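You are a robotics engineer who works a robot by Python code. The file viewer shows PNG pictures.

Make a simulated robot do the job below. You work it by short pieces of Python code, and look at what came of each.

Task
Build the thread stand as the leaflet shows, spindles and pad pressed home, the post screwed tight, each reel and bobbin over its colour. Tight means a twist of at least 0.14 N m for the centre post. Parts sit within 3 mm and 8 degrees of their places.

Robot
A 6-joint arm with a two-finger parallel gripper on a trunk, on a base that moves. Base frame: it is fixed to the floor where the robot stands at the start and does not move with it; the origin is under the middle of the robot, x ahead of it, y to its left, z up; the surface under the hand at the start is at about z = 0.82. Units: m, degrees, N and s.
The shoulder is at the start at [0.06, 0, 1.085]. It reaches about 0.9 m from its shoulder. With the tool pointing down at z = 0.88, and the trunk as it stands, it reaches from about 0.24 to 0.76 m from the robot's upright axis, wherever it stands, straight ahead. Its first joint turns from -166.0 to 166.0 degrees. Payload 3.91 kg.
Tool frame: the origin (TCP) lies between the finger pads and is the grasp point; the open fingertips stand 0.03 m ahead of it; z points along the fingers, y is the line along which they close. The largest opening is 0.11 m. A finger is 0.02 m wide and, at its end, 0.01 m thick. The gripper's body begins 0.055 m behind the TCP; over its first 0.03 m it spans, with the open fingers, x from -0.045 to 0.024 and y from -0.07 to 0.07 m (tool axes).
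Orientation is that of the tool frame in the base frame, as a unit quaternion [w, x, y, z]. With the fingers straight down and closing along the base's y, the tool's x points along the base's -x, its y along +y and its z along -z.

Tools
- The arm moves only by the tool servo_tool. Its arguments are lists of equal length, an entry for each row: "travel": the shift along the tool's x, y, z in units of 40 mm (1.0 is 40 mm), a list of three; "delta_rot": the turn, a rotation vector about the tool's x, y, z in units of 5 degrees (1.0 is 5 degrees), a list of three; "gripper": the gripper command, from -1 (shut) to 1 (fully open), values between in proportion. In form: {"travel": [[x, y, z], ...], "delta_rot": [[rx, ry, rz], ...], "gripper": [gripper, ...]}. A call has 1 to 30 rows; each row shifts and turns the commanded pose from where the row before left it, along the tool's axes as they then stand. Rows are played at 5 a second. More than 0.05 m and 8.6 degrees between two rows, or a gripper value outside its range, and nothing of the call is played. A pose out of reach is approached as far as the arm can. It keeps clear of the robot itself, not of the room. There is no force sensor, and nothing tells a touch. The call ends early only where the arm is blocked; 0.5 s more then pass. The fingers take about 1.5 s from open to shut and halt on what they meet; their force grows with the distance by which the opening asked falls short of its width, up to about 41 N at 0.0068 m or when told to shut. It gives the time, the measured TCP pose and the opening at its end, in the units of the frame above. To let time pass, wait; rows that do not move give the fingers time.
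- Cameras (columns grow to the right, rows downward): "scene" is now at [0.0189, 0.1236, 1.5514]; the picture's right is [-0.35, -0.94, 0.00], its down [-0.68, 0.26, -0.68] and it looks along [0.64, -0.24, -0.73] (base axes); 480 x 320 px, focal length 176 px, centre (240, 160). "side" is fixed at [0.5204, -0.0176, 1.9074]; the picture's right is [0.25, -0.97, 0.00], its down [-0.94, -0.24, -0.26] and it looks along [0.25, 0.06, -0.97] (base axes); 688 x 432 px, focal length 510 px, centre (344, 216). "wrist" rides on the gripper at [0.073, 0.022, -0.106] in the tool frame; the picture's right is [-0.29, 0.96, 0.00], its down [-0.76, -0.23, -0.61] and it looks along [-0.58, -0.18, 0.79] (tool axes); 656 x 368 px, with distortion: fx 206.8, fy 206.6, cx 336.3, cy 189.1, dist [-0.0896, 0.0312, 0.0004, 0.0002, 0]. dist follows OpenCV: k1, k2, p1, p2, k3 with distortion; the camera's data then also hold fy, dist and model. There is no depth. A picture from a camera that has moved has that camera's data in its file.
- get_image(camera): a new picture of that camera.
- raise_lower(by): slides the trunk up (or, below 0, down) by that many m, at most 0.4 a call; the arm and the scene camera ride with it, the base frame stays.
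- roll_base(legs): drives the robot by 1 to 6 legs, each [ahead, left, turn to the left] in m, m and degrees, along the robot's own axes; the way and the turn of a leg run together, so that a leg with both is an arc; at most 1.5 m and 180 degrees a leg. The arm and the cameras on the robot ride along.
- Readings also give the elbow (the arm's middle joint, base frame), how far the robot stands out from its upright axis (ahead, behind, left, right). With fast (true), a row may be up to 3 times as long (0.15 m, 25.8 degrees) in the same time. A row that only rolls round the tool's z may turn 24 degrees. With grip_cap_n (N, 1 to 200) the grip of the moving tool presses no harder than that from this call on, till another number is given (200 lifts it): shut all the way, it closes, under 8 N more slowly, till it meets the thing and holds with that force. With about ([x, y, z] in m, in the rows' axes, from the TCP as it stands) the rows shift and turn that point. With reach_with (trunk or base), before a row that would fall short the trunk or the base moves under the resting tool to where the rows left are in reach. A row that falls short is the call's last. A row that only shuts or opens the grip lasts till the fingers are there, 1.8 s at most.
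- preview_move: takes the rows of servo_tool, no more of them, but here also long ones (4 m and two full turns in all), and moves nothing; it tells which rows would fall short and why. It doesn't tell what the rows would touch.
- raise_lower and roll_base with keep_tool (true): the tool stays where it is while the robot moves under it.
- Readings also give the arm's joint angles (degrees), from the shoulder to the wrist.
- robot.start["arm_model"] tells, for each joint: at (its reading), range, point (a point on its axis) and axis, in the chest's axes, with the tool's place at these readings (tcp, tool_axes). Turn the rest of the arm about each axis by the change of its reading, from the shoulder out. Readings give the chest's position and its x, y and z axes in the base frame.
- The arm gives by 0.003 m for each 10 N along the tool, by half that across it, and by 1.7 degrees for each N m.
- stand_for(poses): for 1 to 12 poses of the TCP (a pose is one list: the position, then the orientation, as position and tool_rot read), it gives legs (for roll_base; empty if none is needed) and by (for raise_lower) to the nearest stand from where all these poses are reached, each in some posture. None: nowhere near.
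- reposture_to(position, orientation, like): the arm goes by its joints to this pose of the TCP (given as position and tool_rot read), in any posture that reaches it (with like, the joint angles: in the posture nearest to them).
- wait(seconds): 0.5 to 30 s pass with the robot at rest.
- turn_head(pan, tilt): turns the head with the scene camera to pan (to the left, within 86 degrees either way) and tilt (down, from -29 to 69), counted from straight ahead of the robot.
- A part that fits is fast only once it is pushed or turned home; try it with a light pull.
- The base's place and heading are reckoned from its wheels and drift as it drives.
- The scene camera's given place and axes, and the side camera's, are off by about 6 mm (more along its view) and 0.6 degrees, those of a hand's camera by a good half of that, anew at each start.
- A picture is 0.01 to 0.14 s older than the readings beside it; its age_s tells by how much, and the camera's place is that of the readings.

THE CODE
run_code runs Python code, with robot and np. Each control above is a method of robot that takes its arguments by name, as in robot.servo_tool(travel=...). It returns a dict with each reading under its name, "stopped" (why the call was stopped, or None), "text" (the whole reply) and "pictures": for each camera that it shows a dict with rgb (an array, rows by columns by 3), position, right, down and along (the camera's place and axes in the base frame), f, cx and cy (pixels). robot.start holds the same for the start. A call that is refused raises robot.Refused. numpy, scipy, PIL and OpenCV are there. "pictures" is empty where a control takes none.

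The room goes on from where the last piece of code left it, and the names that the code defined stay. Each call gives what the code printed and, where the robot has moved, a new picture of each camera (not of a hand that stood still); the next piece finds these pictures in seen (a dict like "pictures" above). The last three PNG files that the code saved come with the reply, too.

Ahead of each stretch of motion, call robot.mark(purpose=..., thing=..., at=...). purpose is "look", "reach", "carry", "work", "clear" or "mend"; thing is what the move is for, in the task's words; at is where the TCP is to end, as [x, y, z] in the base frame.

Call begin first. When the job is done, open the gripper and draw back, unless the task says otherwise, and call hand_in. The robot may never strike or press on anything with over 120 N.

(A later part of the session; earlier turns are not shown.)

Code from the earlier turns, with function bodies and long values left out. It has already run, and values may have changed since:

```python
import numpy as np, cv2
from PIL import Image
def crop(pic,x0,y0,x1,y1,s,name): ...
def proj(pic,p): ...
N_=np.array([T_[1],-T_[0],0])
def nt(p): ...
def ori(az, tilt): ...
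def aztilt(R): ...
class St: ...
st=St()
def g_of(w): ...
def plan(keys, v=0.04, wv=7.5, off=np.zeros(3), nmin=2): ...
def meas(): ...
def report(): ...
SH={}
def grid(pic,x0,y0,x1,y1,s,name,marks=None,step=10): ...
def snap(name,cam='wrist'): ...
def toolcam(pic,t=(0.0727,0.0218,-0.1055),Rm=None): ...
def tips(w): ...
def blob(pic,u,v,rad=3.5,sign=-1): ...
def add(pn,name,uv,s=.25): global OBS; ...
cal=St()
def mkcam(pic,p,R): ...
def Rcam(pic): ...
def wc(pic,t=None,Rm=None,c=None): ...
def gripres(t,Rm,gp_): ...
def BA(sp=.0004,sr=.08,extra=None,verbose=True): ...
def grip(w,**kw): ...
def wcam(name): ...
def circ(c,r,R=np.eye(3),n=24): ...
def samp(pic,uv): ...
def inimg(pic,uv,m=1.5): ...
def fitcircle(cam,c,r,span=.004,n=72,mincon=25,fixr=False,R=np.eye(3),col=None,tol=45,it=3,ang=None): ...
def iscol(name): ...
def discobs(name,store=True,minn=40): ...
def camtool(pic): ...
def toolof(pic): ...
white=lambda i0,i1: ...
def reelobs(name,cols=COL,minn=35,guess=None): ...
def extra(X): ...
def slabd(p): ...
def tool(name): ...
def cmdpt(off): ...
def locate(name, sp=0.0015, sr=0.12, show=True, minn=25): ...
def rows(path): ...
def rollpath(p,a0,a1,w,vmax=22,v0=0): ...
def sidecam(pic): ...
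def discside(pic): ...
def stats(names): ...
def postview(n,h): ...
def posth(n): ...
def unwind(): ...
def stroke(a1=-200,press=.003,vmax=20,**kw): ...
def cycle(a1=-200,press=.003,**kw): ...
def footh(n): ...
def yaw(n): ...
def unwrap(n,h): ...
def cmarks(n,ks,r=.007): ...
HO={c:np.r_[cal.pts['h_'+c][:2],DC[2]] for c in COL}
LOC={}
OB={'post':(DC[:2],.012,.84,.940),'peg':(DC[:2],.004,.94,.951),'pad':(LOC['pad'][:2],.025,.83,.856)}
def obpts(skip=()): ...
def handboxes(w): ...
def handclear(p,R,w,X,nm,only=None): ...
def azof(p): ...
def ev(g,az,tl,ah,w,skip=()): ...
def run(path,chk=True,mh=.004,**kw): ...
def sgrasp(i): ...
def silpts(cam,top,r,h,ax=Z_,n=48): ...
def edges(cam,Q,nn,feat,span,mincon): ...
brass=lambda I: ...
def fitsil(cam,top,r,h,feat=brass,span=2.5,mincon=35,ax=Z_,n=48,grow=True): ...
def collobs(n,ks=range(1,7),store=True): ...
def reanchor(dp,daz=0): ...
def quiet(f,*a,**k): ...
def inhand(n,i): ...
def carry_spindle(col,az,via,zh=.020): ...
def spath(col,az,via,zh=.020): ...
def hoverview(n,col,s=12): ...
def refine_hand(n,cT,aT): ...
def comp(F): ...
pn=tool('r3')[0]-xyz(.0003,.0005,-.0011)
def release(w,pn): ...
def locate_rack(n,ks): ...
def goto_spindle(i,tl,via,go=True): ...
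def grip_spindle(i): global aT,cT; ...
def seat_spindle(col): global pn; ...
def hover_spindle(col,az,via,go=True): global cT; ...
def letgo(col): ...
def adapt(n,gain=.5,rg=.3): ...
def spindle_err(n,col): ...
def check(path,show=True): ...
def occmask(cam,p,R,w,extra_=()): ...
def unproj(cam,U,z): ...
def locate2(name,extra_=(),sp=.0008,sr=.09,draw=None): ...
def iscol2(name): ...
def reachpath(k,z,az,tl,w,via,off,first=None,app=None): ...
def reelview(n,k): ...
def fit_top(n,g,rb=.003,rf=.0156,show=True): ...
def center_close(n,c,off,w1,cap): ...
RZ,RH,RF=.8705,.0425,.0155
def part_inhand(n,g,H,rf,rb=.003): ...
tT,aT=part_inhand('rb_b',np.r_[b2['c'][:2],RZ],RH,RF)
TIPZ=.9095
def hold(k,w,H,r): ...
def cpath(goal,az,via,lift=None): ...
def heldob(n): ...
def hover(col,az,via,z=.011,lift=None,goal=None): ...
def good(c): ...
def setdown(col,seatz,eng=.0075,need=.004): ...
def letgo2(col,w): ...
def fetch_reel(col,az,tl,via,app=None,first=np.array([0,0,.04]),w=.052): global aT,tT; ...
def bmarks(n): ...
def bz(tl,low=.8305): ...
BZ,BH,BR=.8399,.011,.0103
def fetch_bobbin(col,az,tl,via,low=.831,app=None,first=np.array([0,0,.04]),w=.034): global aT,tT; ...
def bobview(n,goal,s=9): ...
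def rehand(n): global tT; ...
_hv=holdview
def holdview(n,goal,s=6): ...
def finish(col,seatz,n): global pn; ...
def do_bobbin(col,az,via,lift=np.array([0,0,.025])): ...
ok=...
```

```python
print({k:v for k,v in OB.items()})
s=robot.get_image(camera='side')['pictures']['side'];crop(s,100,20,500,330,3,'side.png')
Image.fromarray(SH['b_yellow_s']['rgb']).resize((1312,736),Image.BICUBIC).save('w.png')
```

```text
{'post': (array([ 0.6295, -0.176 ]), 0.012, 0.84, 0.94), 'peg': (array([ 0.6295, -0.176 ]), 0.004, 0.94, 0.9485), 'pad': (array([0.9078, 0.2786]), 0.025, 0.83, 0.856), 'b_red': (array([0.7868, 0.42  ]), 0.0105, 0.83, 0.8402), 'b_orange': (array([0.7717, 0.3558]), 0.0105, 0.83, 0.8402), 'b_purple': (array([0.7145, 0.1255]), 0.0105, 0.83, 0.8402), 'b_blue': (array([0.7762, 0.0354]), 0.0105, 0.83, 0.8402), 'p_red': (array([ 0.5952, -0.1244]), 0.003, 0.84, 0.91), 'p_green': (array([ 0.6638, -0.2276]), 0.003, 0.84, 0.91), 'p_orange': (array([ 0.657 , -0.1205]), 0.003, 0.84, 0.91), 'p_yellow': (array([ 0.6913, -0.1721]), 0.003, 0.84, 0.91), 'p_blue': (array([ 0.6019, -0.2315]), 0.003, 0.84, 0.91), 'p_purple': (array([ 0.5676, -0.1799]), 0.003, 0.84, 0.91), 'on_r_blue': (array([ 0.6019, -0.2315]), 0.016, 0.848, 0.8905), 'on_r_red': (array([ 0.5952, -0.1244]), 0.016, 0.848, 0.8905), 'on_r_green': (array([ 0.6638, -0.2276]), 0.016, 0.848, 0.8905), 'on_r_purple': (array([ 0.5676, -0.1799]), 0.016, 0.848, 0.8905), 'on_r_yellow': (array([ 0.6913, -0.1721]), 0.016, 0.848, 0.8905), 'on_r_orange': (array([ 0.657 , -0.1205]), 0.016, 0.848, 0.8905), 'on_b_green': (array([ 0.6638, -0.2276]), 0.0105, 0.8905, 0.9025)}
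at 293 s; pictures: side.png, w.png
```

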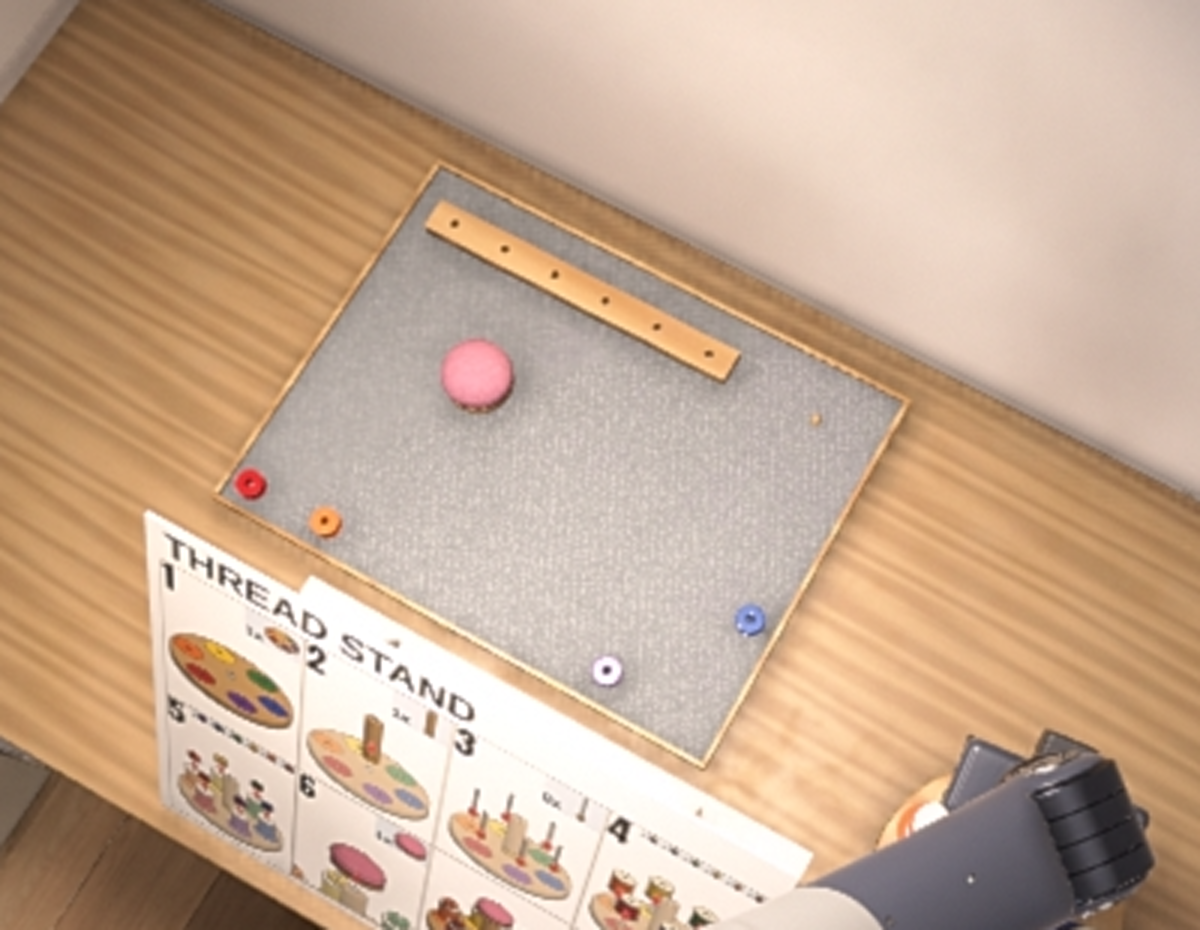

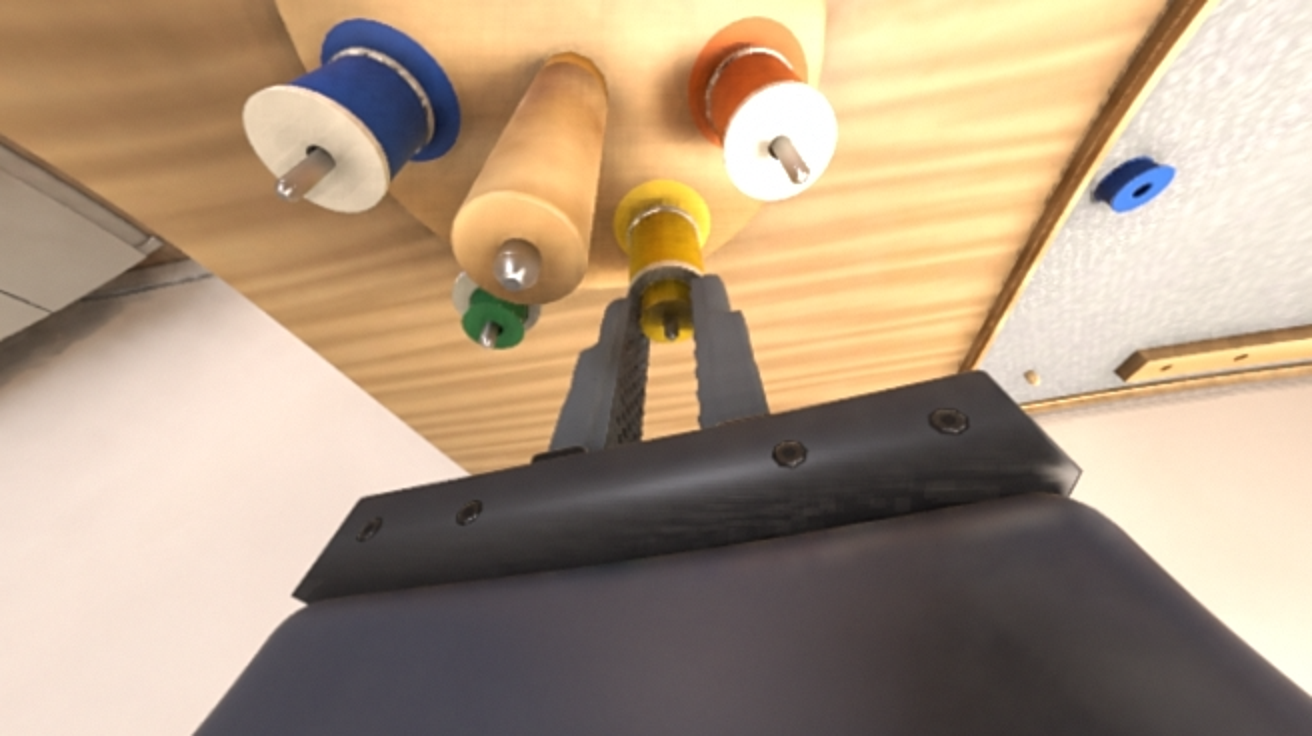

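```python
import copy
def dry_reach(col,az,tl,via,low=.831,app=None,first=np.array([0,0,.03]),w=.034,prev=None):
    sv=dict(vars(st));ob=dict(OB)
    try:
        if prev: OB['on_b_'+prev]=(HO[prev][:2],.0105,.8905,.9025)
        st.held=None;st.w=.034;k='b_'+col;st.skip=(k,)+((('on_b_'+prev),'p_'+prev) if prev else ())
        z=bz(tl,low);sx=-.002*np.sign(tl)*(abs(tl)>5)*-1;off=np.array([sx,0,.03]);z=z-sx*np.sin(np.radians(tl))
        path=reachpath(k,z+.002,az,tl,w,via,off,first=first,app=np.array([0,0,.035]) if app is None else app);c=check(path)
        st.skip=(k,);c=check(path)
        for p,a,t,w_ in path: print(np.round(nt(p+ori(a,t)@off)*1000),round(a),round(t,1))
    finally:
        vars(st).update(sv);OB.clear();OB.update(ob)
dry_reach('blue',-85,0,[(.735,.06,.935,-18,10),(.747,.17,.905,-64,3)],prev='yellow')
```

```text
{'rows': 16.0, 'ikerr': 0.0, 'fore': 0.082, 'wrist': 0.132, 'q4': 51.052, 'q7': 73.771, 'reach': 0.606, 'dq': 11.987} leaf (0.0261, 'leaf', 6, 3) hand-ob (0.0075, 'on_r_yellow', 2, 0) part-ob (9,)
{'rows': 16.0, 'ikerr': 0.0, 'fore': 0.082, 'wrist': 0.132, 'q4': 51.052, 'q7': 73.771, 'reach': 0.606, 'dq': 11.987} leaf (0.0261, 'leaf', 6, 3) hand-ob (0.0075, 'on_r_yellow', 2, 0) part-ob (9,)
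[713.   5. 904.] 5 14.0
[713.   5. 927.] 5 14.0
[721.  23. 933.] -2 12.7
[729.  41. 934.] -10 11.3
[735.  59. 935.] -18 10.0
[739.  77. 934.] -25 8.8
[742.  95. 931.] -33 7.6
[744. 113. 926.] -41 6.4
[746. 132. 920.] -49 5.3
[747. 150. 913.] -56 4.1
[747. 170. 905.] -64 3.0
[746. 190. 898.] -72 1.9
[744. 211. 889.] -79 0.8
[743. 227. 865.] -85 0.0
[743. 227. 842.] -85 0.0
[743. 227. 834.] -85 0.0
at 293 s; pictures: none, as the robot has not moved
```

```python
letgo2('yellow',.034)
ok=fetch_bobbin('blue',-85,0,[(.735,.06,.935,-18,10),(.747,.17,.905,-64,3)],first=np.array([0,0,.03]))
print(ok)
```

```text
t 293.3 stop None ntz [0.7066 0.0048 0.9243] az/tilt/roll [ 4.92 13.59  0.09] meas-cmd mm [ 1.27  0.37 -1.07] w 0.0345 q [34.4, 67.9, 0.0, 51.1, 11.4, 50.9, -45.8] chest z 1.1474
{'rows': 16.0, 'ikerr': 0.0, 'fore': 0.082, 'wrist': 0.132, 'q4': 51.097, 'q7': 73.777, 'reach': 0.606, 'dq': 11.99} leaf (0.0261, 'leaf', 6, 3) hand-ob (0.0075, 'on_r_yellow', 2, 0) part-ob (9,)
t 297.0 stop None ntz [0.7429 0.2274 0.8647] az/tilt/roll [-84.62   0.01  -0.16] meas-cmd mm [-0.18  0.23  0.7 ] w 0.0345 q [11.1, 72.3, 0.0, 52.5, 0.0, 55.4, 73.5] chest z 1.1474
b_blue_a cam in read tool [  72.26   23.28 -103.08] in cmd tool [  72.68   22.94 -103.7 ] rot vs cmd [ 0.34  0.03 -0.38] vs read [ 0.18  0.04 -0.01]
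b_blue_a bore (array([ 0.47, -0.13, 24.  ]), 40, 0.05) flange (array([ 0.4 , -0.08, 24.  ]), 60, 0.09)
correction [-0.14  0.46 -2.9 ]
t 299.5 stop None ntz [0.7421 0.2301 0.8614] az/tilt/roll [-84.86  -0.07  -0.09] meas-cmd mm [-0.96  2.46 -0.17] w 0.0203 q [11.0, 72.6, 0.0, 52.6, 0.2, 54.9, 73.8] chest z 1.1474
b_blue_b cam in read tool [  71.49   23.08 -103.74] in cmd tool [  73.9    22.47 -103.63] rot vs cmd [0.21 0.15 0.11] vs read [0.12 0.08 0.13]
b_blue_b bore (array([-0.91,  0.01, 20.89]), 40, 0.06) flange (array([-1.13,  0.13, 20.89]), 39, 0.15)
in hand [-1.02  0.03 20.89] [ 0.002 -0.003 -1.   ] tip z 830.8
True
at 300 s; pictures: scene, wrist, side, a.png
```

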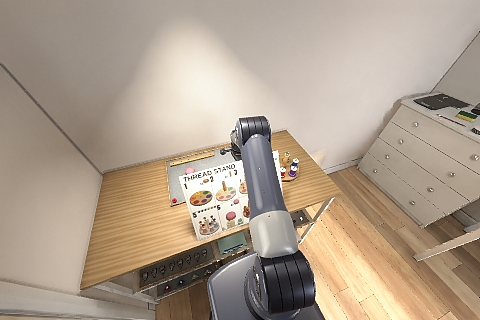

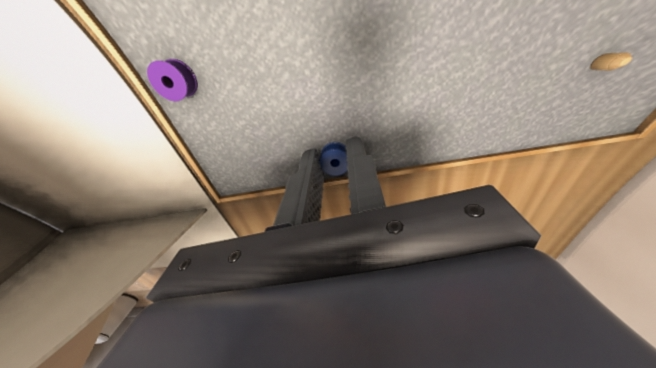

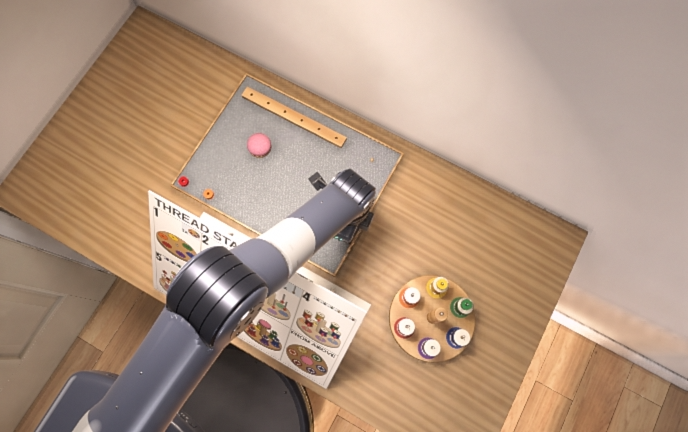

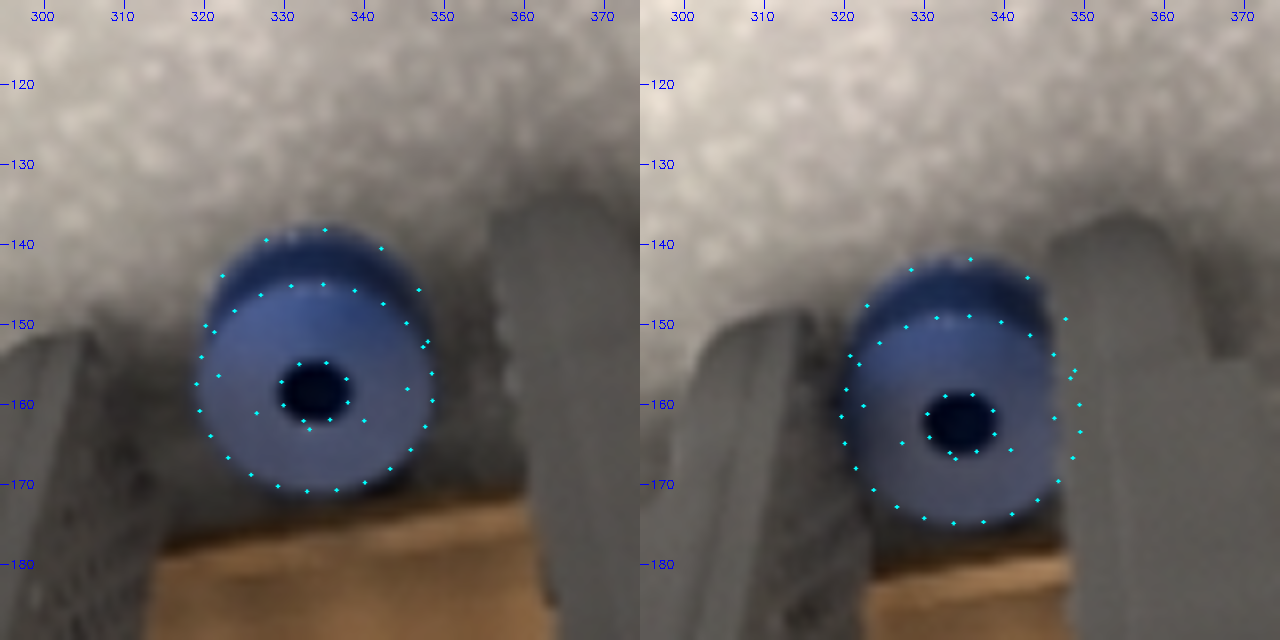

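```python
via=[(.742,.13,.915,-85),(.728,.02,.945,-85),(.675,-.065,.945,-85)]
path=cpath(np.r_[HO['blue'][:2],TIPZ+.011],-85,via,np.array([0,0,.025]));c=check(path)
if good(c): print(do_bobbin('blue',-85,via))
```

```text
{'rows': 13.0, 'ikerr': 0.0, 'fore': 0.085, 'wrist': 0.162, 'q4': 28.175, 'q7': 73.8, 'reach': 0.664, 'dq': 7.976} leaf (0.079, 'leaf', 5, 0) hand-ob (0.0156, 'p_blue', 2, 12) part-ob (0.0115, 'p_blue', 12)
{'rows': 13.0, 'ikerr': 0.0, 'fore': 0.085, 'wrist': 0.162, 'q4': 28.175, 'q7': 73.8, 'reach': 0.664, 'dq': 7.976} leaf (0.079, 'leaf', 5, 0) hand-ob (0.0156, 'p_blue', 2, 12) part-ob (0.0115, 'p_blue', 12)
t 302.5 stop None ntz [ 0.6412 -0.0738  0.9498] az/tilt/roll [-84.86  -0.24  -0.1 ] meas-cmd mm [ 0.83 -0.1  -3.59] w 0.0203 q [40.7, 70.1, 0.0, 39.8, 0.1, 70.2, 44.1] chest z 1.148
b_blue_h cam in read tool [  72.65   22.1  -104.74] in cmd tool [  72.1    22.93 -101.41] rot vs cmd [ 0.23  0.27 -0.04] vs read [0.13 0.03 0.1 ]
b_blue_h {'y': 30, 'g': 57, 'b': 51, 'p': 56, 'r': 42, 'o': 0} rms 0.09 corr [ 0.09 -0.5   0.91] [ 0.01 -0.    0.02] sd [0.18 0.18 0.21] true-cmd [ 0.89 -0.59 -2.93]
b_blue_h bore (array([-0.84,  0.05, 20.9 ]), 40, 0.18) flange (array([-1.19,  0.01, 20.89]), 52, 0.19)
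bottom - tip [ 0.79 -0.45  9.07]
in hand now [-1.05  0.01 20.91]
t 303.9 stop None ntz [ 0.6406 -0.074   0.934 ] az/tilt/roll [-84.86  -0.15  -0.17] meas-cmd mm [ 0.35 -0.39 -2.88] w 0.0203 q [40.6, 71.5, 0.0, 40.0, 0.0, 68.8, 44.2] chest z 1.148
b_blue_e cam in read tool [  73.42   23.33 -105.68] in cmd tool [  72.78   23.84 -102.92] rot vs cmd [0.2  0.2  0.05] vs read [0.03 0.05 0.15]
b_blue_e {'y': 25, 'g': 57, 'b': 58, 'p': 58, 'r': 40, 'o': 0} rms 0.12 corr [0.34 0.21 0.87] [ 0.03 -0.    0.01] sd [0.15 0.16 0.2 ] true-cmd [ 1.09  0.16 -1.97]
bottom - tip [ 0.75  0.34 -6.5 ]
t 305.2 stop None ntz [ 0.639  -0.0746  0.9232] az/tilt/roll [-84.86  -0.24  -0.1 ] meas-cmd mm [-0.87 -0.83 -1.48] w 0.0203 q [40.7, 72.5, 0.0, 40.0, 0.0, 67.7, 44.1] chest z 1.1481
b_blue_s cam in read tool [  73.71   24.26 -104.94] in cmd tool [  72.57   23.37 -103.72] rot vs cmd [0.24 0.17 0.08] vs read [ 0.14 -0.07  0.19]
b_blue_s {'y': 25, 'g': 60, 'b': 49, 'p': 60, 'r': 38, 'o': 0} rms 0.09 corr [ 0.98 -0.03  0.03] [ 0.01 -0.01  0.02] sd [0.14 0.14 0.19] true-cmd [ 0.74 -0.48 -1.59]
bottom - tip [  0.03  -0.46 -18.33]
bottom above seat mm 0.37
True
at 305 s; pictures: scene, wrist, side, b.png, c.png
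```

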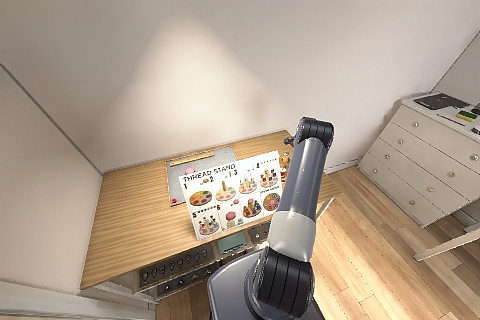

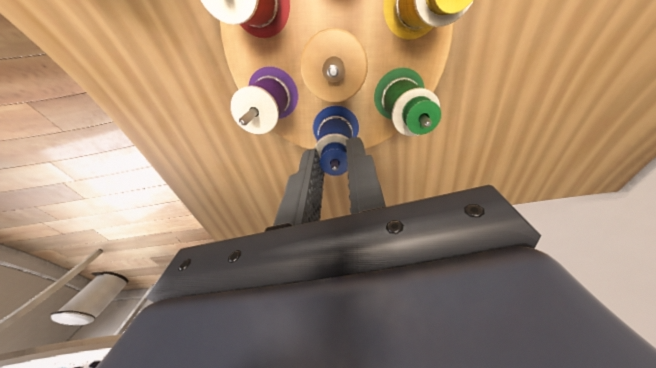

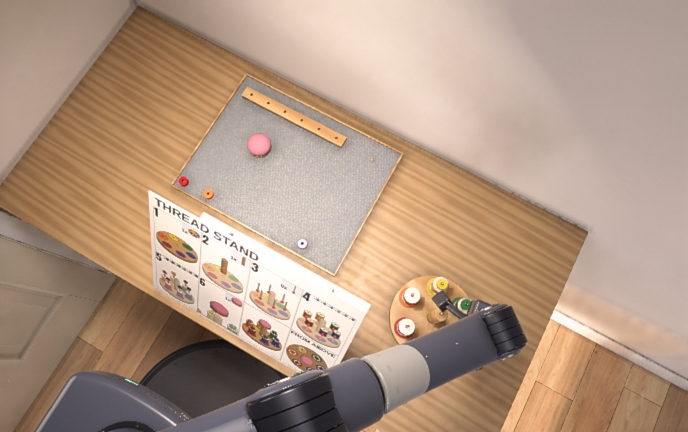

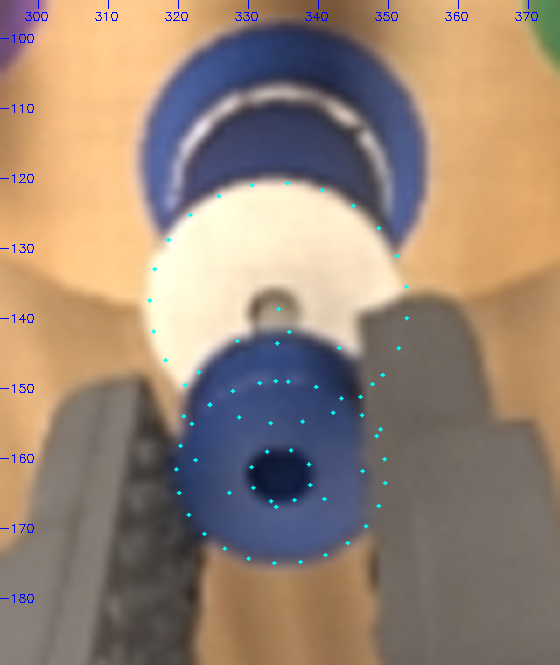

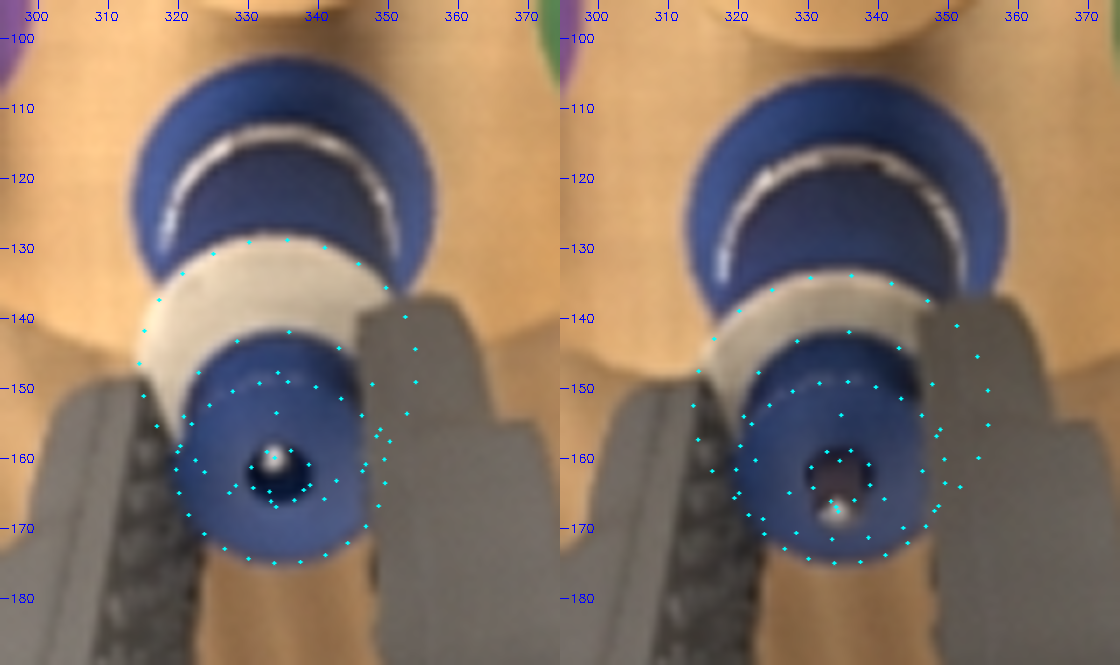

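```python
viaP=[(.675,-.065,.952,-72,0),(.738,.04,.955,-52,0),(.742,.17,.925,-26,-4),(.705,.27,.89,-9,-8)]
dry_reach('purple',-5,-9,viaP,app=np.array([0,0,.03])+.012*N_,prev='blue')
```

```text
{'rows': 17.0, 'ikerr': 0.0, 'fore': 0.069, 'wrist': 0.119, 'q4': 28.784, 'q7': 44.087, 'reach': 0.663, 'dq': 5.968} leaf (0.0383, 'leaf', 6, 14) hand-ob (0.0069, 'on_r_blue', 2, 0) part-ob (9,)
{'rows': 17.0, 'ikerr': 0.0, 'fore': 0.069, 'wrist': 0.119, 'q4': 28.784, 'q7': 44.087, 'reach': 0.663, 'dq': 5.968} leaf (0.0383, 'leaf', 6, 14) hand-ob (0.0069, 'on_r_blue', 2, 0) part-ob (9,)
[640. -76. 902.] -85 0.0
[640. -76. 925.] -85 0.0
[657. -71. 946.] -78 0.0
[680. -63. 952.] -71 0.0
[705. -35. 954.] -64 0.0
[724.  -1. 955.] -59 0.0
[737.  35. 955.] -53 0.0
[744.  72. 952.] -45 -0.5
[747. 110. 943.] -38 -1.6
[746. 146. 932.] -31 -3.1
[739. 183. 921.] -24 -4.5
[727. 218. 911.] -17 -5.9
[714. 252. 899.] -12 -7.3
[696. 282. 884.] -7 -8.4
[672. 299. 864.] -5 -9.0
[663. 299. 843.] -5 -9.0
[661. 299. 835.] -5 -9.0
at 305 s; pictures: none, as the robot has not moved
```

```python
letgo2('blue',.034)
ok=fetch_bobbin('purple',-5,-9,viaP,app=np.array([0,0,.032])+.008*N_,first=np.array([0,0,.03]))
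print(ok)
```

```text
t 305.8 stop None ntz [ 0.639  -0.075   0.9233] az/tilt/roll [-84.86  -0.15  -0.17] meas-cmd mm [-0.86 -1.25 -1.38] w 0.0343 q [40.7, 72.6, 0.0, 39.8, 0.0, 67.8, 44.1] chest z 1.148
{'rows': 17.0, 'ikerr': 0.0, 'fore': 0.069, 'wrist': 0.119, 'q4': 28.792, 'q7': 44.087, 'reach': 0.663, 'dq': 6.397} leaf (0.034, 'leaf', 6, 14) hand-ob (0.0069, 'on_r_blue', 2, 0) part-ob (9,)
t 310.3 stop None ntz [0.6612 0.3002 0.8651] az/tilt/roll [-4.79 -9.31  0.06] meas-cmd mm [-2.42  1.3  -0.09] w 0.0343 q [4.8, 65.6, 0.0, 68.9, 0.1, 54.7, 0.0] chest z 1.1471
b_purple_a cam in read tool [  71.6    22.79 -105.89] in cmd tool [  73.58   23.57 -105.8 ] rot vs cmd [ 0.06  0.14 -0.07] vs read [ 0.08 -0.18  0.14]
b_purple_a bore (array([-2.86, -0.94, 25.2 ]), 40, 0.07) flange (array([-3.55, -1.25, 25.09]), 29, 0.2)
correction [ 1.53 -1.07 -3.05]
t 312.2 stop None ntz [0.6632 0.2984 0.8614] az/tilt/roll [-4.8  -9.22  0.19] meas-cmd mm [-0.76 -0.29 -1.26] w 0.0188 q [5.0, 66.1, 0.0, 68.3, 0.1, 54.7, -0.3] chest z 1.1472
b_purple_b cam in read tool [  71.65   23.39 -105.91] in cmd tool [  71.84   22.52 -104.9 ] rot vs cmd [-0.    0.19 -0.1 ] vs read [ 0.16 -0.03  0.09]
b_purple_b bore (array([-0.54,  0.11, 21.81]), 40, 0.07) flange (array([-0.87, -0.03, 21.75]), 44, 0.14)
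in hand [-0.71  0.01 21.78] [ 0.16   0.002 -0.987] tip z 831.9
True
at 312 s; pictures: scene, wrist, side, a.png
```

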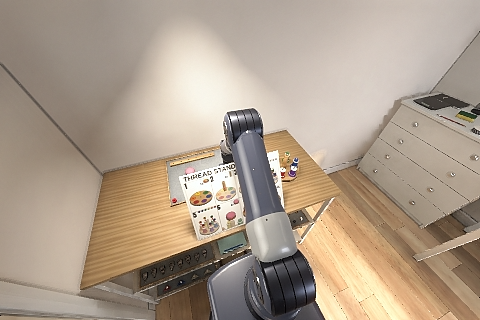

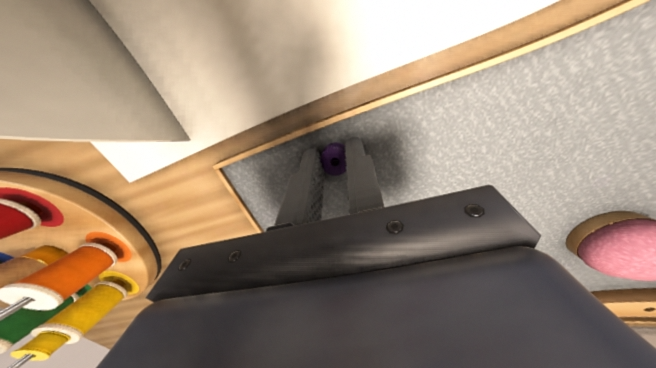

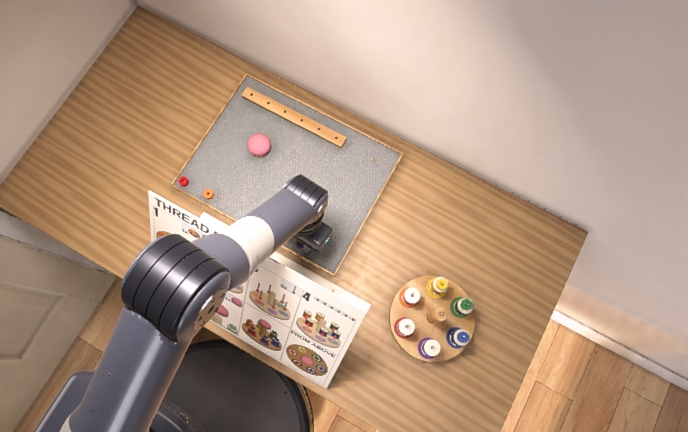

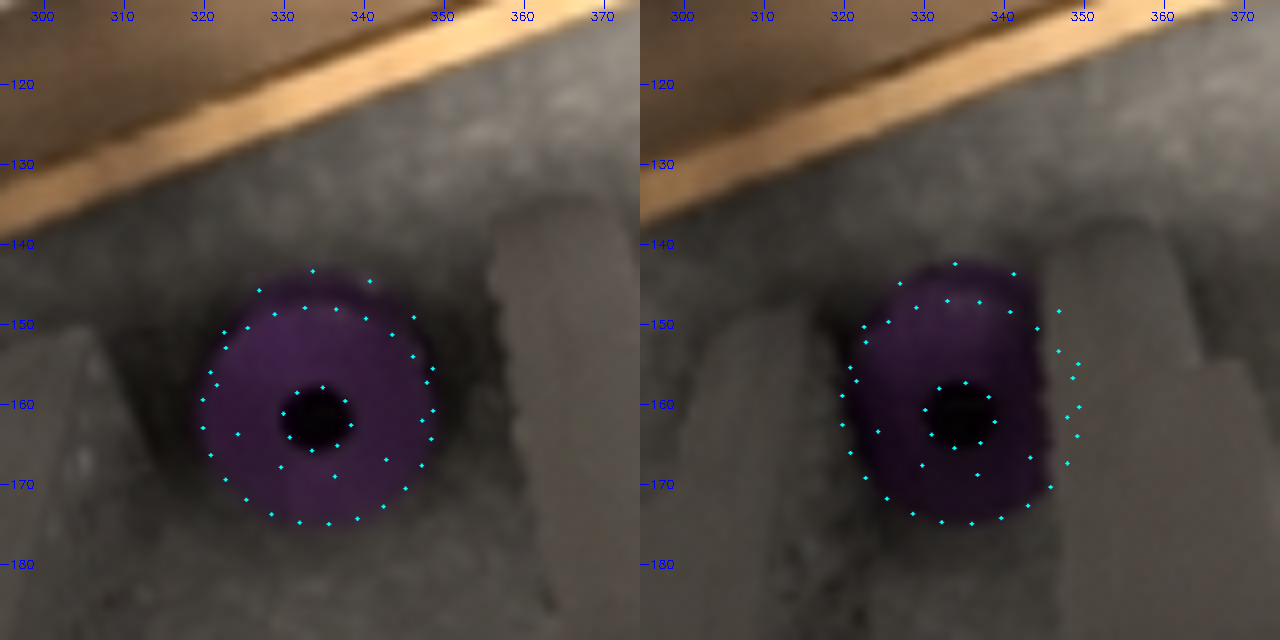

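```python
goal=np.r_[HO['purple'][:2],TIPZ+.011];lift=np.array([0,0,.025])+.008*N_
for via,az in [([(.715,.25,.895,0),(.74,.13,.945,14),(.675,-.01,.975,22),(.615,-.033,.965,19)],18),
               ([(.705,.25,.895,0),(.715,.12,.94,14),(.66,.015,.968,20),(.61,-.025,.958,19)],18),
               ([(.70,.24,.895,2),(.695,.11,.935,20),(.64,.02,.95,30),(.605,-.02,.945,24)],20),
               ([(.70,.24,.895,2),(.70,.11,.94,16),(.645,.015,.965,20),(.605,-.025,.953,18)],18)]:
    c=check(cpath(goal,az,via,lift));print(good(c))
```

```text
{'rows': 16.0, 'ikerr': 0.0, 'fore': 0.073, 'wrist': 0.12, 'q4': 28.822, 'q7': 53.277, 'reach': 0.663, 'dq': 7.972} leaf (0.0391, 'leaf', 6, 1) hand-ob (0.0161, 'p_purple', 0, 15) part-ob (0.0115, 'p_purple', 15)
True
{'rows': 15.0, 'ikerr': 0.0, 'fore': 0.073, 'wrist': 0.121, 'q4': 41.806, 'q7': 52.847, 'reach': 0.633, 'dq': 6.889} leaf (0.0351, 'leaf', 6, 8) hand-ob (0.0161, 'p_purple', 0, 14) part-ob (0.0115, 'p_purple', 14)
True
{'rows': 14.0, 'ikerr': 0.0, 'fore': 0.073, 'wrist': 0.108, 'q4': 49.161, 'q7': 58.345, 'reach': 0.612, 'dq': 8.07} leaf (0.0174, 'leaf', 6, 8) hand-ob (0.0074, 'peg', 0, 10) part-ob (0.0115, 'p_purple', 13)
False
{'rows': 14.0, 'ikerr': 0.0, 'fore': 0.073, 'wrist': 0.118, 'q4': 46.487, 'q7': 52.626, 'reach': 0.62, 'dq': 7.343} leaf (0.0209, 'leaf', 6, 8) hand-ob (0.0161, 'p_purple', 0, 13) part-ob (0.0115, 'p_purple', 13)
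True
at 312 s; pictures: none, as the robot has not moved
```

```python
print(do_bobbin('purple',18,[(.705,.25,.895,0),(.715,.12,.94,14),(.66,.015,.968,20),(.61,-.025,.958,19)],lift=lift))
```

```text
{'rows': 15.0, 'ikerr': 0.0, 'fore': 0.073, 'wrist': 0.121, 'q4': 41.806, 'q7': 52.847, 'reach': 0.633, 'dq': 6.889} leaf (0.0351, 'leaf', 6, 8) hand-ob (0.0161, 'p_purple', 0, 14) part-ob (0.0115, 'p_purple', 14)
t 315.7 stop None ntz [ 0.599  -0.0334  0.9532] az/tilt/roll [17.72 -9.07  0.03] meas-cmd mm [ 1.9  -1.   -0.92] w 0.0188 q [37.8, 63.4, 0.0, 54.1, -8.0, 68.0, -52.3] chest z 1.1479
b_purple_h cam in read tool [  73.51   22.17 -103.9 ] in cmd tool [  71.65   20.84 -103.34] rot vs cmd [-0.18 -0.05  0.26] vs read [-0.1  -0.12 -0.01]
b_purple_h {'y': 0, 'g': 26, 'b': 10, 'p': 49, 'r': 36, 'o': 27} rms 0.10 corr [-0.04 -0.23 -0.52] [ 0.02 -0.01  0.07] sd [0.16 0.19 0.24] true-cmd [ 1.54 -1.13 -1.9 ]
b_purple_h bore (array([-2.23, -0.81, 21.54]), 25, 0.23) flange (array([-0.69, -0.01, 21.78]), 51, 0.13)
bottom - tip [ 1.52 -1.07 10.1 ]
in hand now [-1.   -0.27 20.8 ]
t 317.9 stop None ntz [ 0.5966 -0.0314  0.9347] az/tilt/roll [17.72 -9.07  0.03] meas-cmd mm [ 0.47  0.61 -1.71] w 0.0188 q [37.8, 64.8, 0.0, 54.7, -8.1, 66.0, -52.0] chest z 1.1479
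b_purple_e cam in read tool [  72.62   20.81 -105.46] in cmd tool [  71.52   21.38 -103.98] rot vs cmd [-0.23 -0.01  0.28] vs read [-0.17 -0.08  0.07]
b_purple_e {'y': 0, 'g': 12, 'b': 16, 'p': 50, 'r': 51, 'o': 18} rms 0.09 corr [ 0.4  -0.71 -0.04] [0.01 0.01 0.16] sd [0.14 0.16 0.22] true-cmd [ 1.02 -0.32 -1.76]
bottom - tip [ 0.53  0.07 -6.54]
t 319.2 stop None ntz [ 0.596  -0.032   0.9238] az/tilt/roll [17.72 -9.07  0.03] meas-cmd mm [ 0.18 -0.01 -0.46] w 0.0188 q [37.8, 65.8, 0.0, 54.9, -8.2, 64.8, -51.8] chest z 1.1479
b_purple_s cam in read tool [  71.9    21.88 -104.56] in cmd tool [  71.46   21.94 -104.25] rot vs cmd [-0.07  0.01  0.12] vs read [ 0.   -0.05 -0.09]
b_purple_s {'y': 0, 'g': 3, 'b': 16, 'p': 45, 'r': 54, 'o': 11} rms 0.08 corr [ 0.34 -0.01 -0.1 ] [0.01 0.   0.08] sd [0.13 0.15 0.26] true-cmd [ 0.75  0.12 -0.89]
bottom - tip [  0.01   0.43 -17.82]
bottom above seat mm 0.88
True
at 319 s; pictures: scene, wrist, side, b.png, c.png
```

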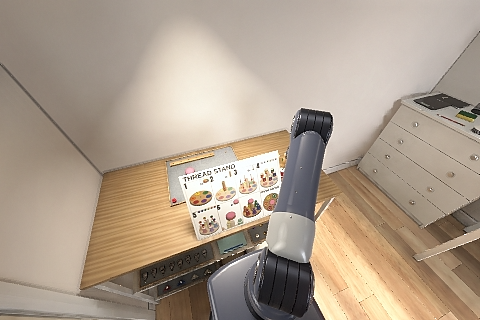

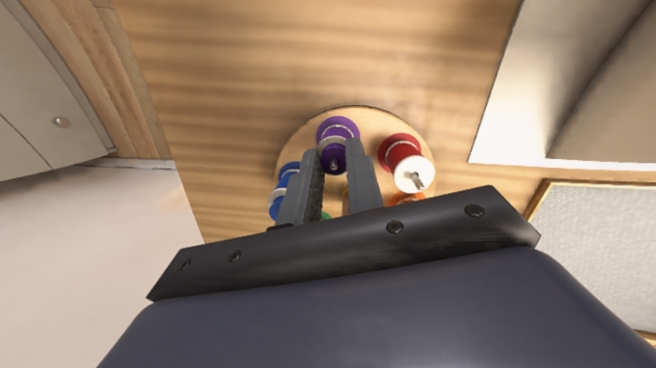

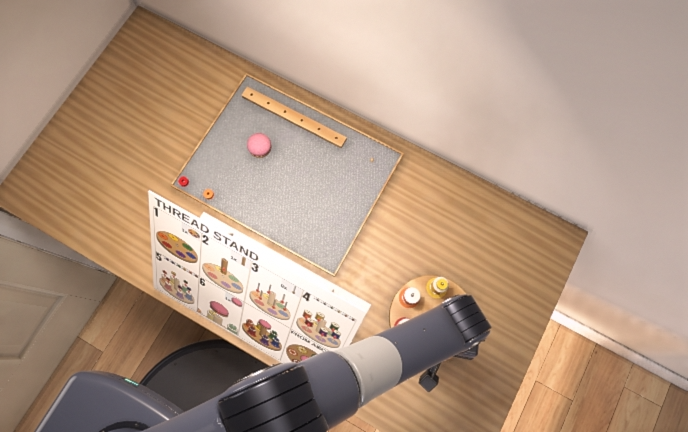

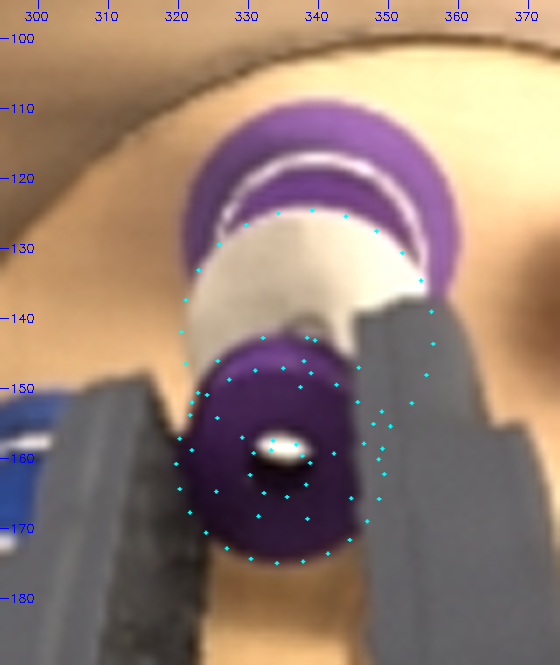

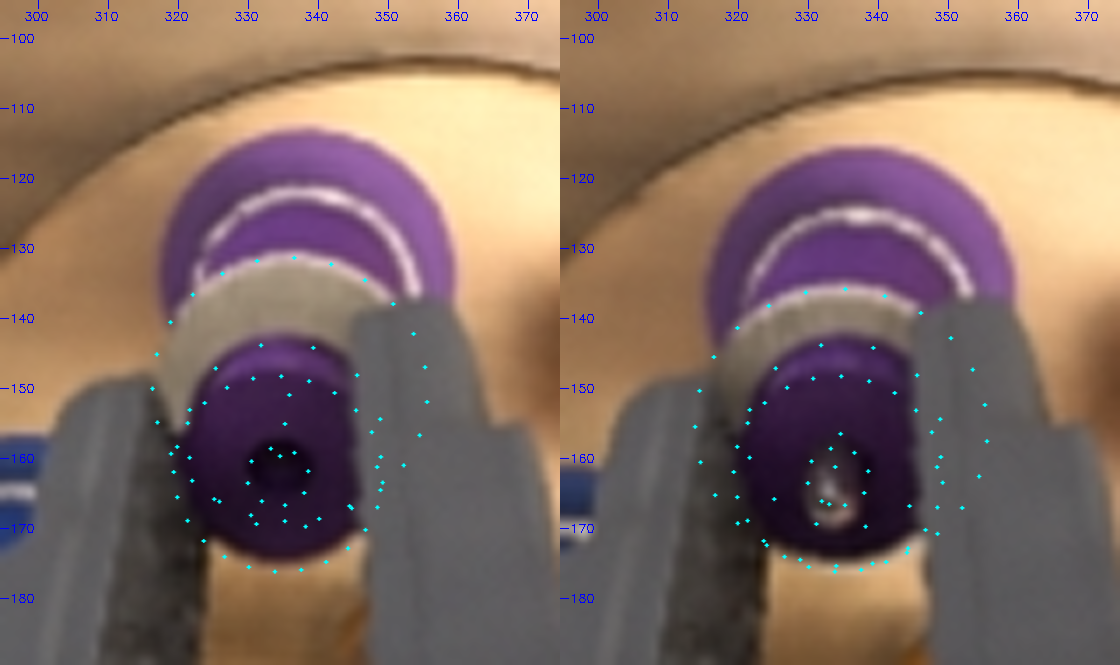

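```python
viaO=[(.608,-.026,.960,18,-9),(.66,.015,.972,18,-9),(.715,.12,.95,16,-9),(.722,.30,.915,13,-10),(.70,.48,.885,10,-11)]
dry_reach('orange',10,-11,viaO,app=np.array([0,0,.032])+.008*N_,prev='purple')
for az in (0,10,20,30): print(ev(np.r_[LOC['b_orange'][:2],.833],az,-11,.03,.034,('b_orange',)))
for az in (0,10,20,30,-30): print('place',ev(np.r_[HO['orange'][:2],.8925],az,-11,.03,.034,('p_orange','on_r_orange')))
```

```text
{'rows': 21.0, 'ikerr': 0.0, 'fore': 0.064, 'wrist': 0.126, 'q4': 42.388, 'q7': 52.409, 'reach': 0.631, 'dq': 4.704} leaf (0.034, 'leaf', 6, 6) hand-ob (0.0057, 'on_r_purple', 0, 0) part-ob (9,)
{'rows': 21.0, 'ikerr': 0.0, 'fore': 0.064, 'wrist': 0.126, 'q4': 42.388, 'q7': 52.409, 'reach': 0.631, 'dq': 4.704} leaf (0.034, 'leaf', 6, 6) hand-ob (0.0057, 'on_r_purple', 0, 0) part-ob (9,)
[593. -33. 902.] 18 -9.0
[593. -33. 926.] 18 -9.0
[607. -26. 959.] 18 -9.0
[638.  -5. 970.] 18 -9.0
[666.  22. 972.] 18 -9.0
[689.  55. 966.] 17 -9.0
[705.  89. 957.] 17 -9.0
[716. 126. 949.] 16 -9.0
[722. 164. 941.] 15 -9.1
[724. 203. 933.] 15 -9.3
[725. 242. 926.] 14 -9.6
[723. 281. 919.] 13 -9.9
[721. 320. 912.] 13 -10.1
[718. 358. 906.] 12 -10.4
[714. 397. 900.] 11 -10.7
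[709. 436. 894.] 10 -10.9
[701. 474. 886.] 10 -11.0
[687. 510. 879.] 10 -11.0
[667. 536. 866.] 10 -11.0
[661. 537. 843.] 10 -11.0
[659. 536. 836.] 10 -11.0
('az    0 tl -11 e 0.0 q4  57 q5    4 q7   17 reach 0.585 fore 0.063 wrist 0.128 leaf 0.056', (0.0271, 'b_red', 2))
('az   10 tl -11 e 0.0 q4  57 q5    2 q7    9 reach 0.587 fore 0.063 wrist 0.129 leaf 0.062', (0.0262, 'b_red', 2))
('az   20 tl -11 e 0.0 q4  57 q5    0 q7    1 reach 0.588 fore 0.061 wrist 0.128 leaf 0.058', (0.025, 'b_red', 2))
('az   30 tl -11 e 0.0 q4  57 q5   -2 q7   -7 reach 0.588 fore 0.060 wrist 0.126 leaf 0.055', (0.025, 'b_red', 2))
place ('az    0 tl -11 e 0.0 q4  44 q5   -5 q7  -26 reach 0.628 fore 0.095 wrist 0.137 leaf 0.044', (0.0178, 'post', 1))
place ('az   10 tl -11 e 0.0 q4  45 q5   -7 q7  -35 reach 0.623 fore 0.096 wrist 0.134 leaf 0.046', (0.0187, 'on_r_yellow', 0))
place ('az   20 tl -11 e 0.0 q4  47 q5   -8 q7  -44 reach 0.618 fore 0.096 wrist 0.130 leaf 0.054', (0.0165, 'on_r_yellow', 0))
place ('az   30 tl -11 e 0.0 q4  49 q5  -10 q7  -52 reach 0.612 fore 0.097 wrist 0.126 leaf 0.065', (0.0163, 'on_r_yellow', 0))
place ('az  -30 tl -11 e 0.0 q4  42 q5   -0 q7   -0 reach 0.633 fore 0.095 wrist 0.141 leaf 0.053', (0.0145, 'post', 1))
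at 319 s; pictures: none, as the robot has not moved
```

```python
letgo2('purple',.034)
ok=fetch_bobbin('orange',8,-11,[(.608,-.026,.960,18,-9),(.66,.015,.972,18,-9),(.715,.12,.95,16,-9),(.722,.30,.915,12,-10),(.70,.48,.887,8,-11)],app=np.array([0,0,.032])+.008*N_,first=np.array([0,0,.03]))
print(ok)
```

```text
t 319.7 stop None ntz [ 0.5955 -0.0325  0.9227] az/tilt/roll [17.71 -9.07  0.15] meas-cmd mm [-0.33 -0.45 -1.56] w 0.034 q [37.8, 65.9, 0.0, 54.8, -8.2, 64.8, -51.8] chest z 1.1478
{'rows': 21.0, 'ikerr': 0.0, 'fore': 0.064, 'wrist': 0.126, 'q4': 42.395, 'q7': 52.409, 'reach': 0.631, 'dq': 4.707} leaf (0.0341, 'leaf', 6, 6) hand-ob (0.0057, 'on_r_purple', 0, 0) part-ob (9,)
t 324.9 stop None ntz [0.6633 0.5371 0.8629] az/tilt/roll [  8.28 -11.03  -0.01] meas-cmd mm [ 0.34  0.28 -2.46] w 0.034 q [-20.2, 70.5, 0.0, 57.8, 2.6, 62.4, 10.5] chest z 1.1465
b_orange_a cam in read tool [  71.79   22.34 -105.01] in cmd tool [  71.     22.36 -102.68] rot vs cmd [-0.03 -0.14 -0.12] vs read [-0.09 -0.17  0.15]
b_orange_a bore (array([-0.09,  0.78, 23.23]), 40, 0.05) flange (array([-0.17,  0.64, 23.21]), 60, 0.09)
correction [-0.69  0.68 -0.36]
t 326.8 stop None ntz [0.6621 0.5361 0.8654] az/tilt/roll [  8.27 -11.15   0.09] meas-cmd mm [-0.59 -1.58  0.7 ] w 0.0197 q [-20.2, 70.4, 0.0, 57.8, 2.7, 62.7, 10.4] chest z 1.1465
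b_orange_b cam in read tool [  72.26   23.33 -104.66] in cmd tool [  73.     21.47 -105.41] rot vs cmd [-0.06  0.15 -0.07] vs read [-0.01 -0.01  0.16]
b_orange_b bore (array([-2.15, -0.19, 25.26]), 40, 0.08) flange (array([-2.44, -0.22, 25.21]), 53, 0.13)
in hand [-2.3  -0.08 25.23] [ 0.193  0.001 -0.981] tip z 835.7
True
at 327 s; pictures: scene, wrist, side, a.png
```

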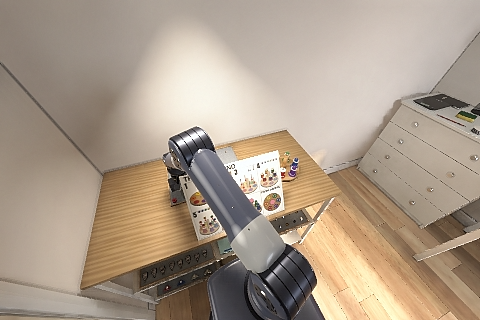

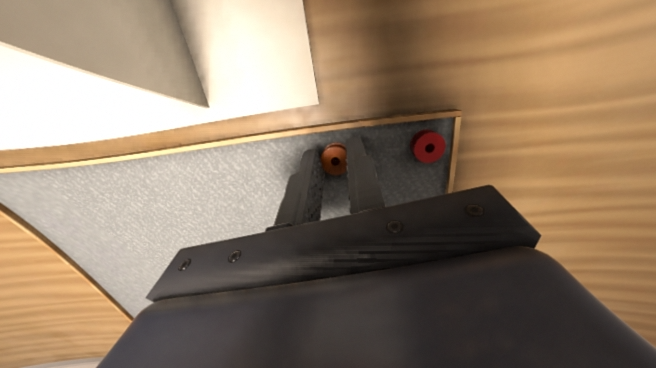

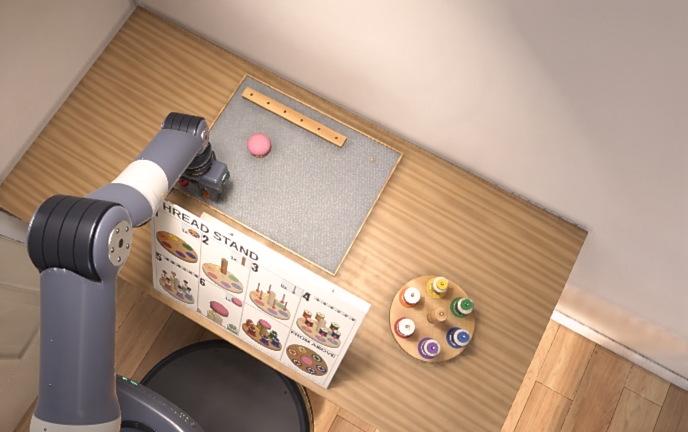

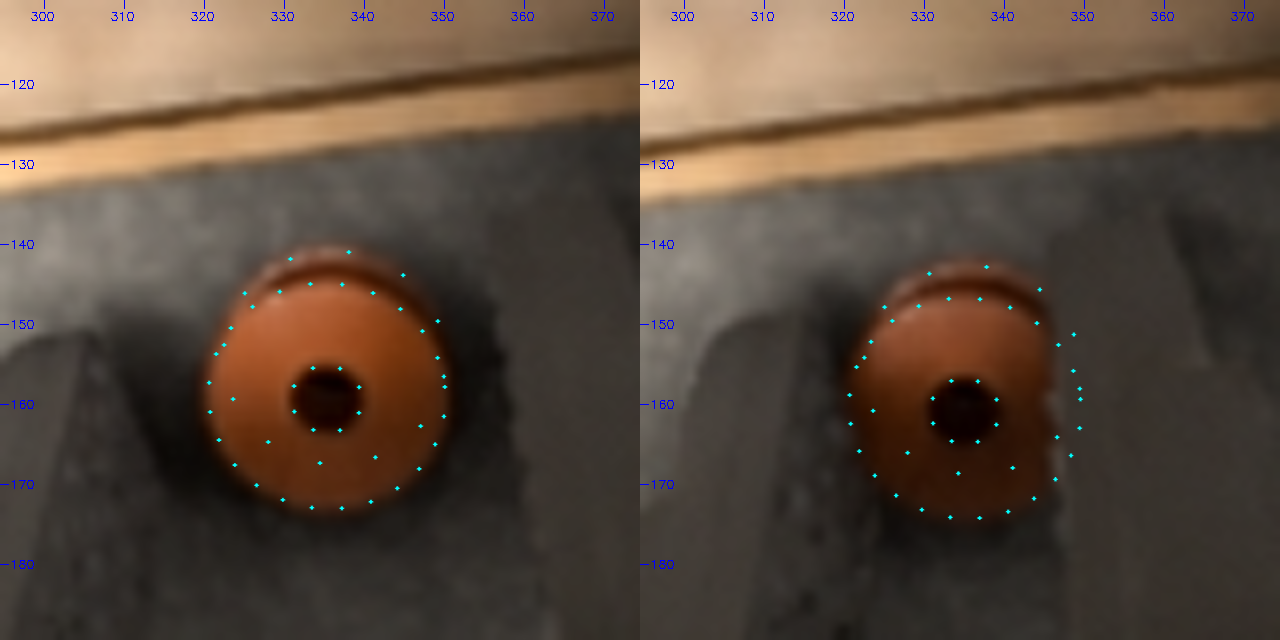

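```python
via=[(.70,.48,.885,10),(.722,.30,.91,16),(.715,.14,.935,24)];lift=np.array([0,0,.025])+.008*N_
if hover('orange',26,via,lift=lift):
    Image.fromarray(SH['b_orange_h']['rgb']).resize((1312,736),Image.BICUBIC).save('w.png')
```

```text
{'rows': 17.0, 'ikerr': 0.0, 'fore': 0.069, 'wrist': 0.12, 'q4': 45.005, 'q7': 49.89, 'reach': 0.624, 'dq': 5.397} leaf (0.0255, 'leaf', 6, 14) hand-ob (0.019, 'p_orange', 2, 16) part-ob (0.0115, 'p_orange', 16)
t 331.2 stop None ntz [0.6675 0.0484 0.9552] az/tilt/roll [ 25.8  -11.3    0.09] meas-cmd mm [-1.11  0.73 -2.51] w 0.0197 q [26.8, 65.5, 0.0, 49.3, -9.4, 72.3, -49.3] chest z 1.1471
b_orange_h cam in read tool [  72.15   22.67 -104.66] in cmd tool [  71.71   23.81 -102.49] rot vs cmd [-0.03  0.27  0.21] vs read [ 0.1  -0.03  0.03]
b_orange_h {'y': 0, 'g': 5, 'b': 46, 'p': 60, 'r': 30, 'o': 39} rms 0.09 corr [ 0.75 -0.58  0.59] [-0.    0.    0.04] sd [0.19 0.19 0.26] true-cmd [-0.32  0.41 -2.21]
b_orange_h bore (array([-4.02, -1.61, 24.89]), 23, 0.23) flange (array([-2.29, -0.43, 25.24]), 54, 0.18)
bottom - tip [-0.5   0.35  9.81]
at 331 s; pictures: scene, wrist, side, b.png, w.png
```

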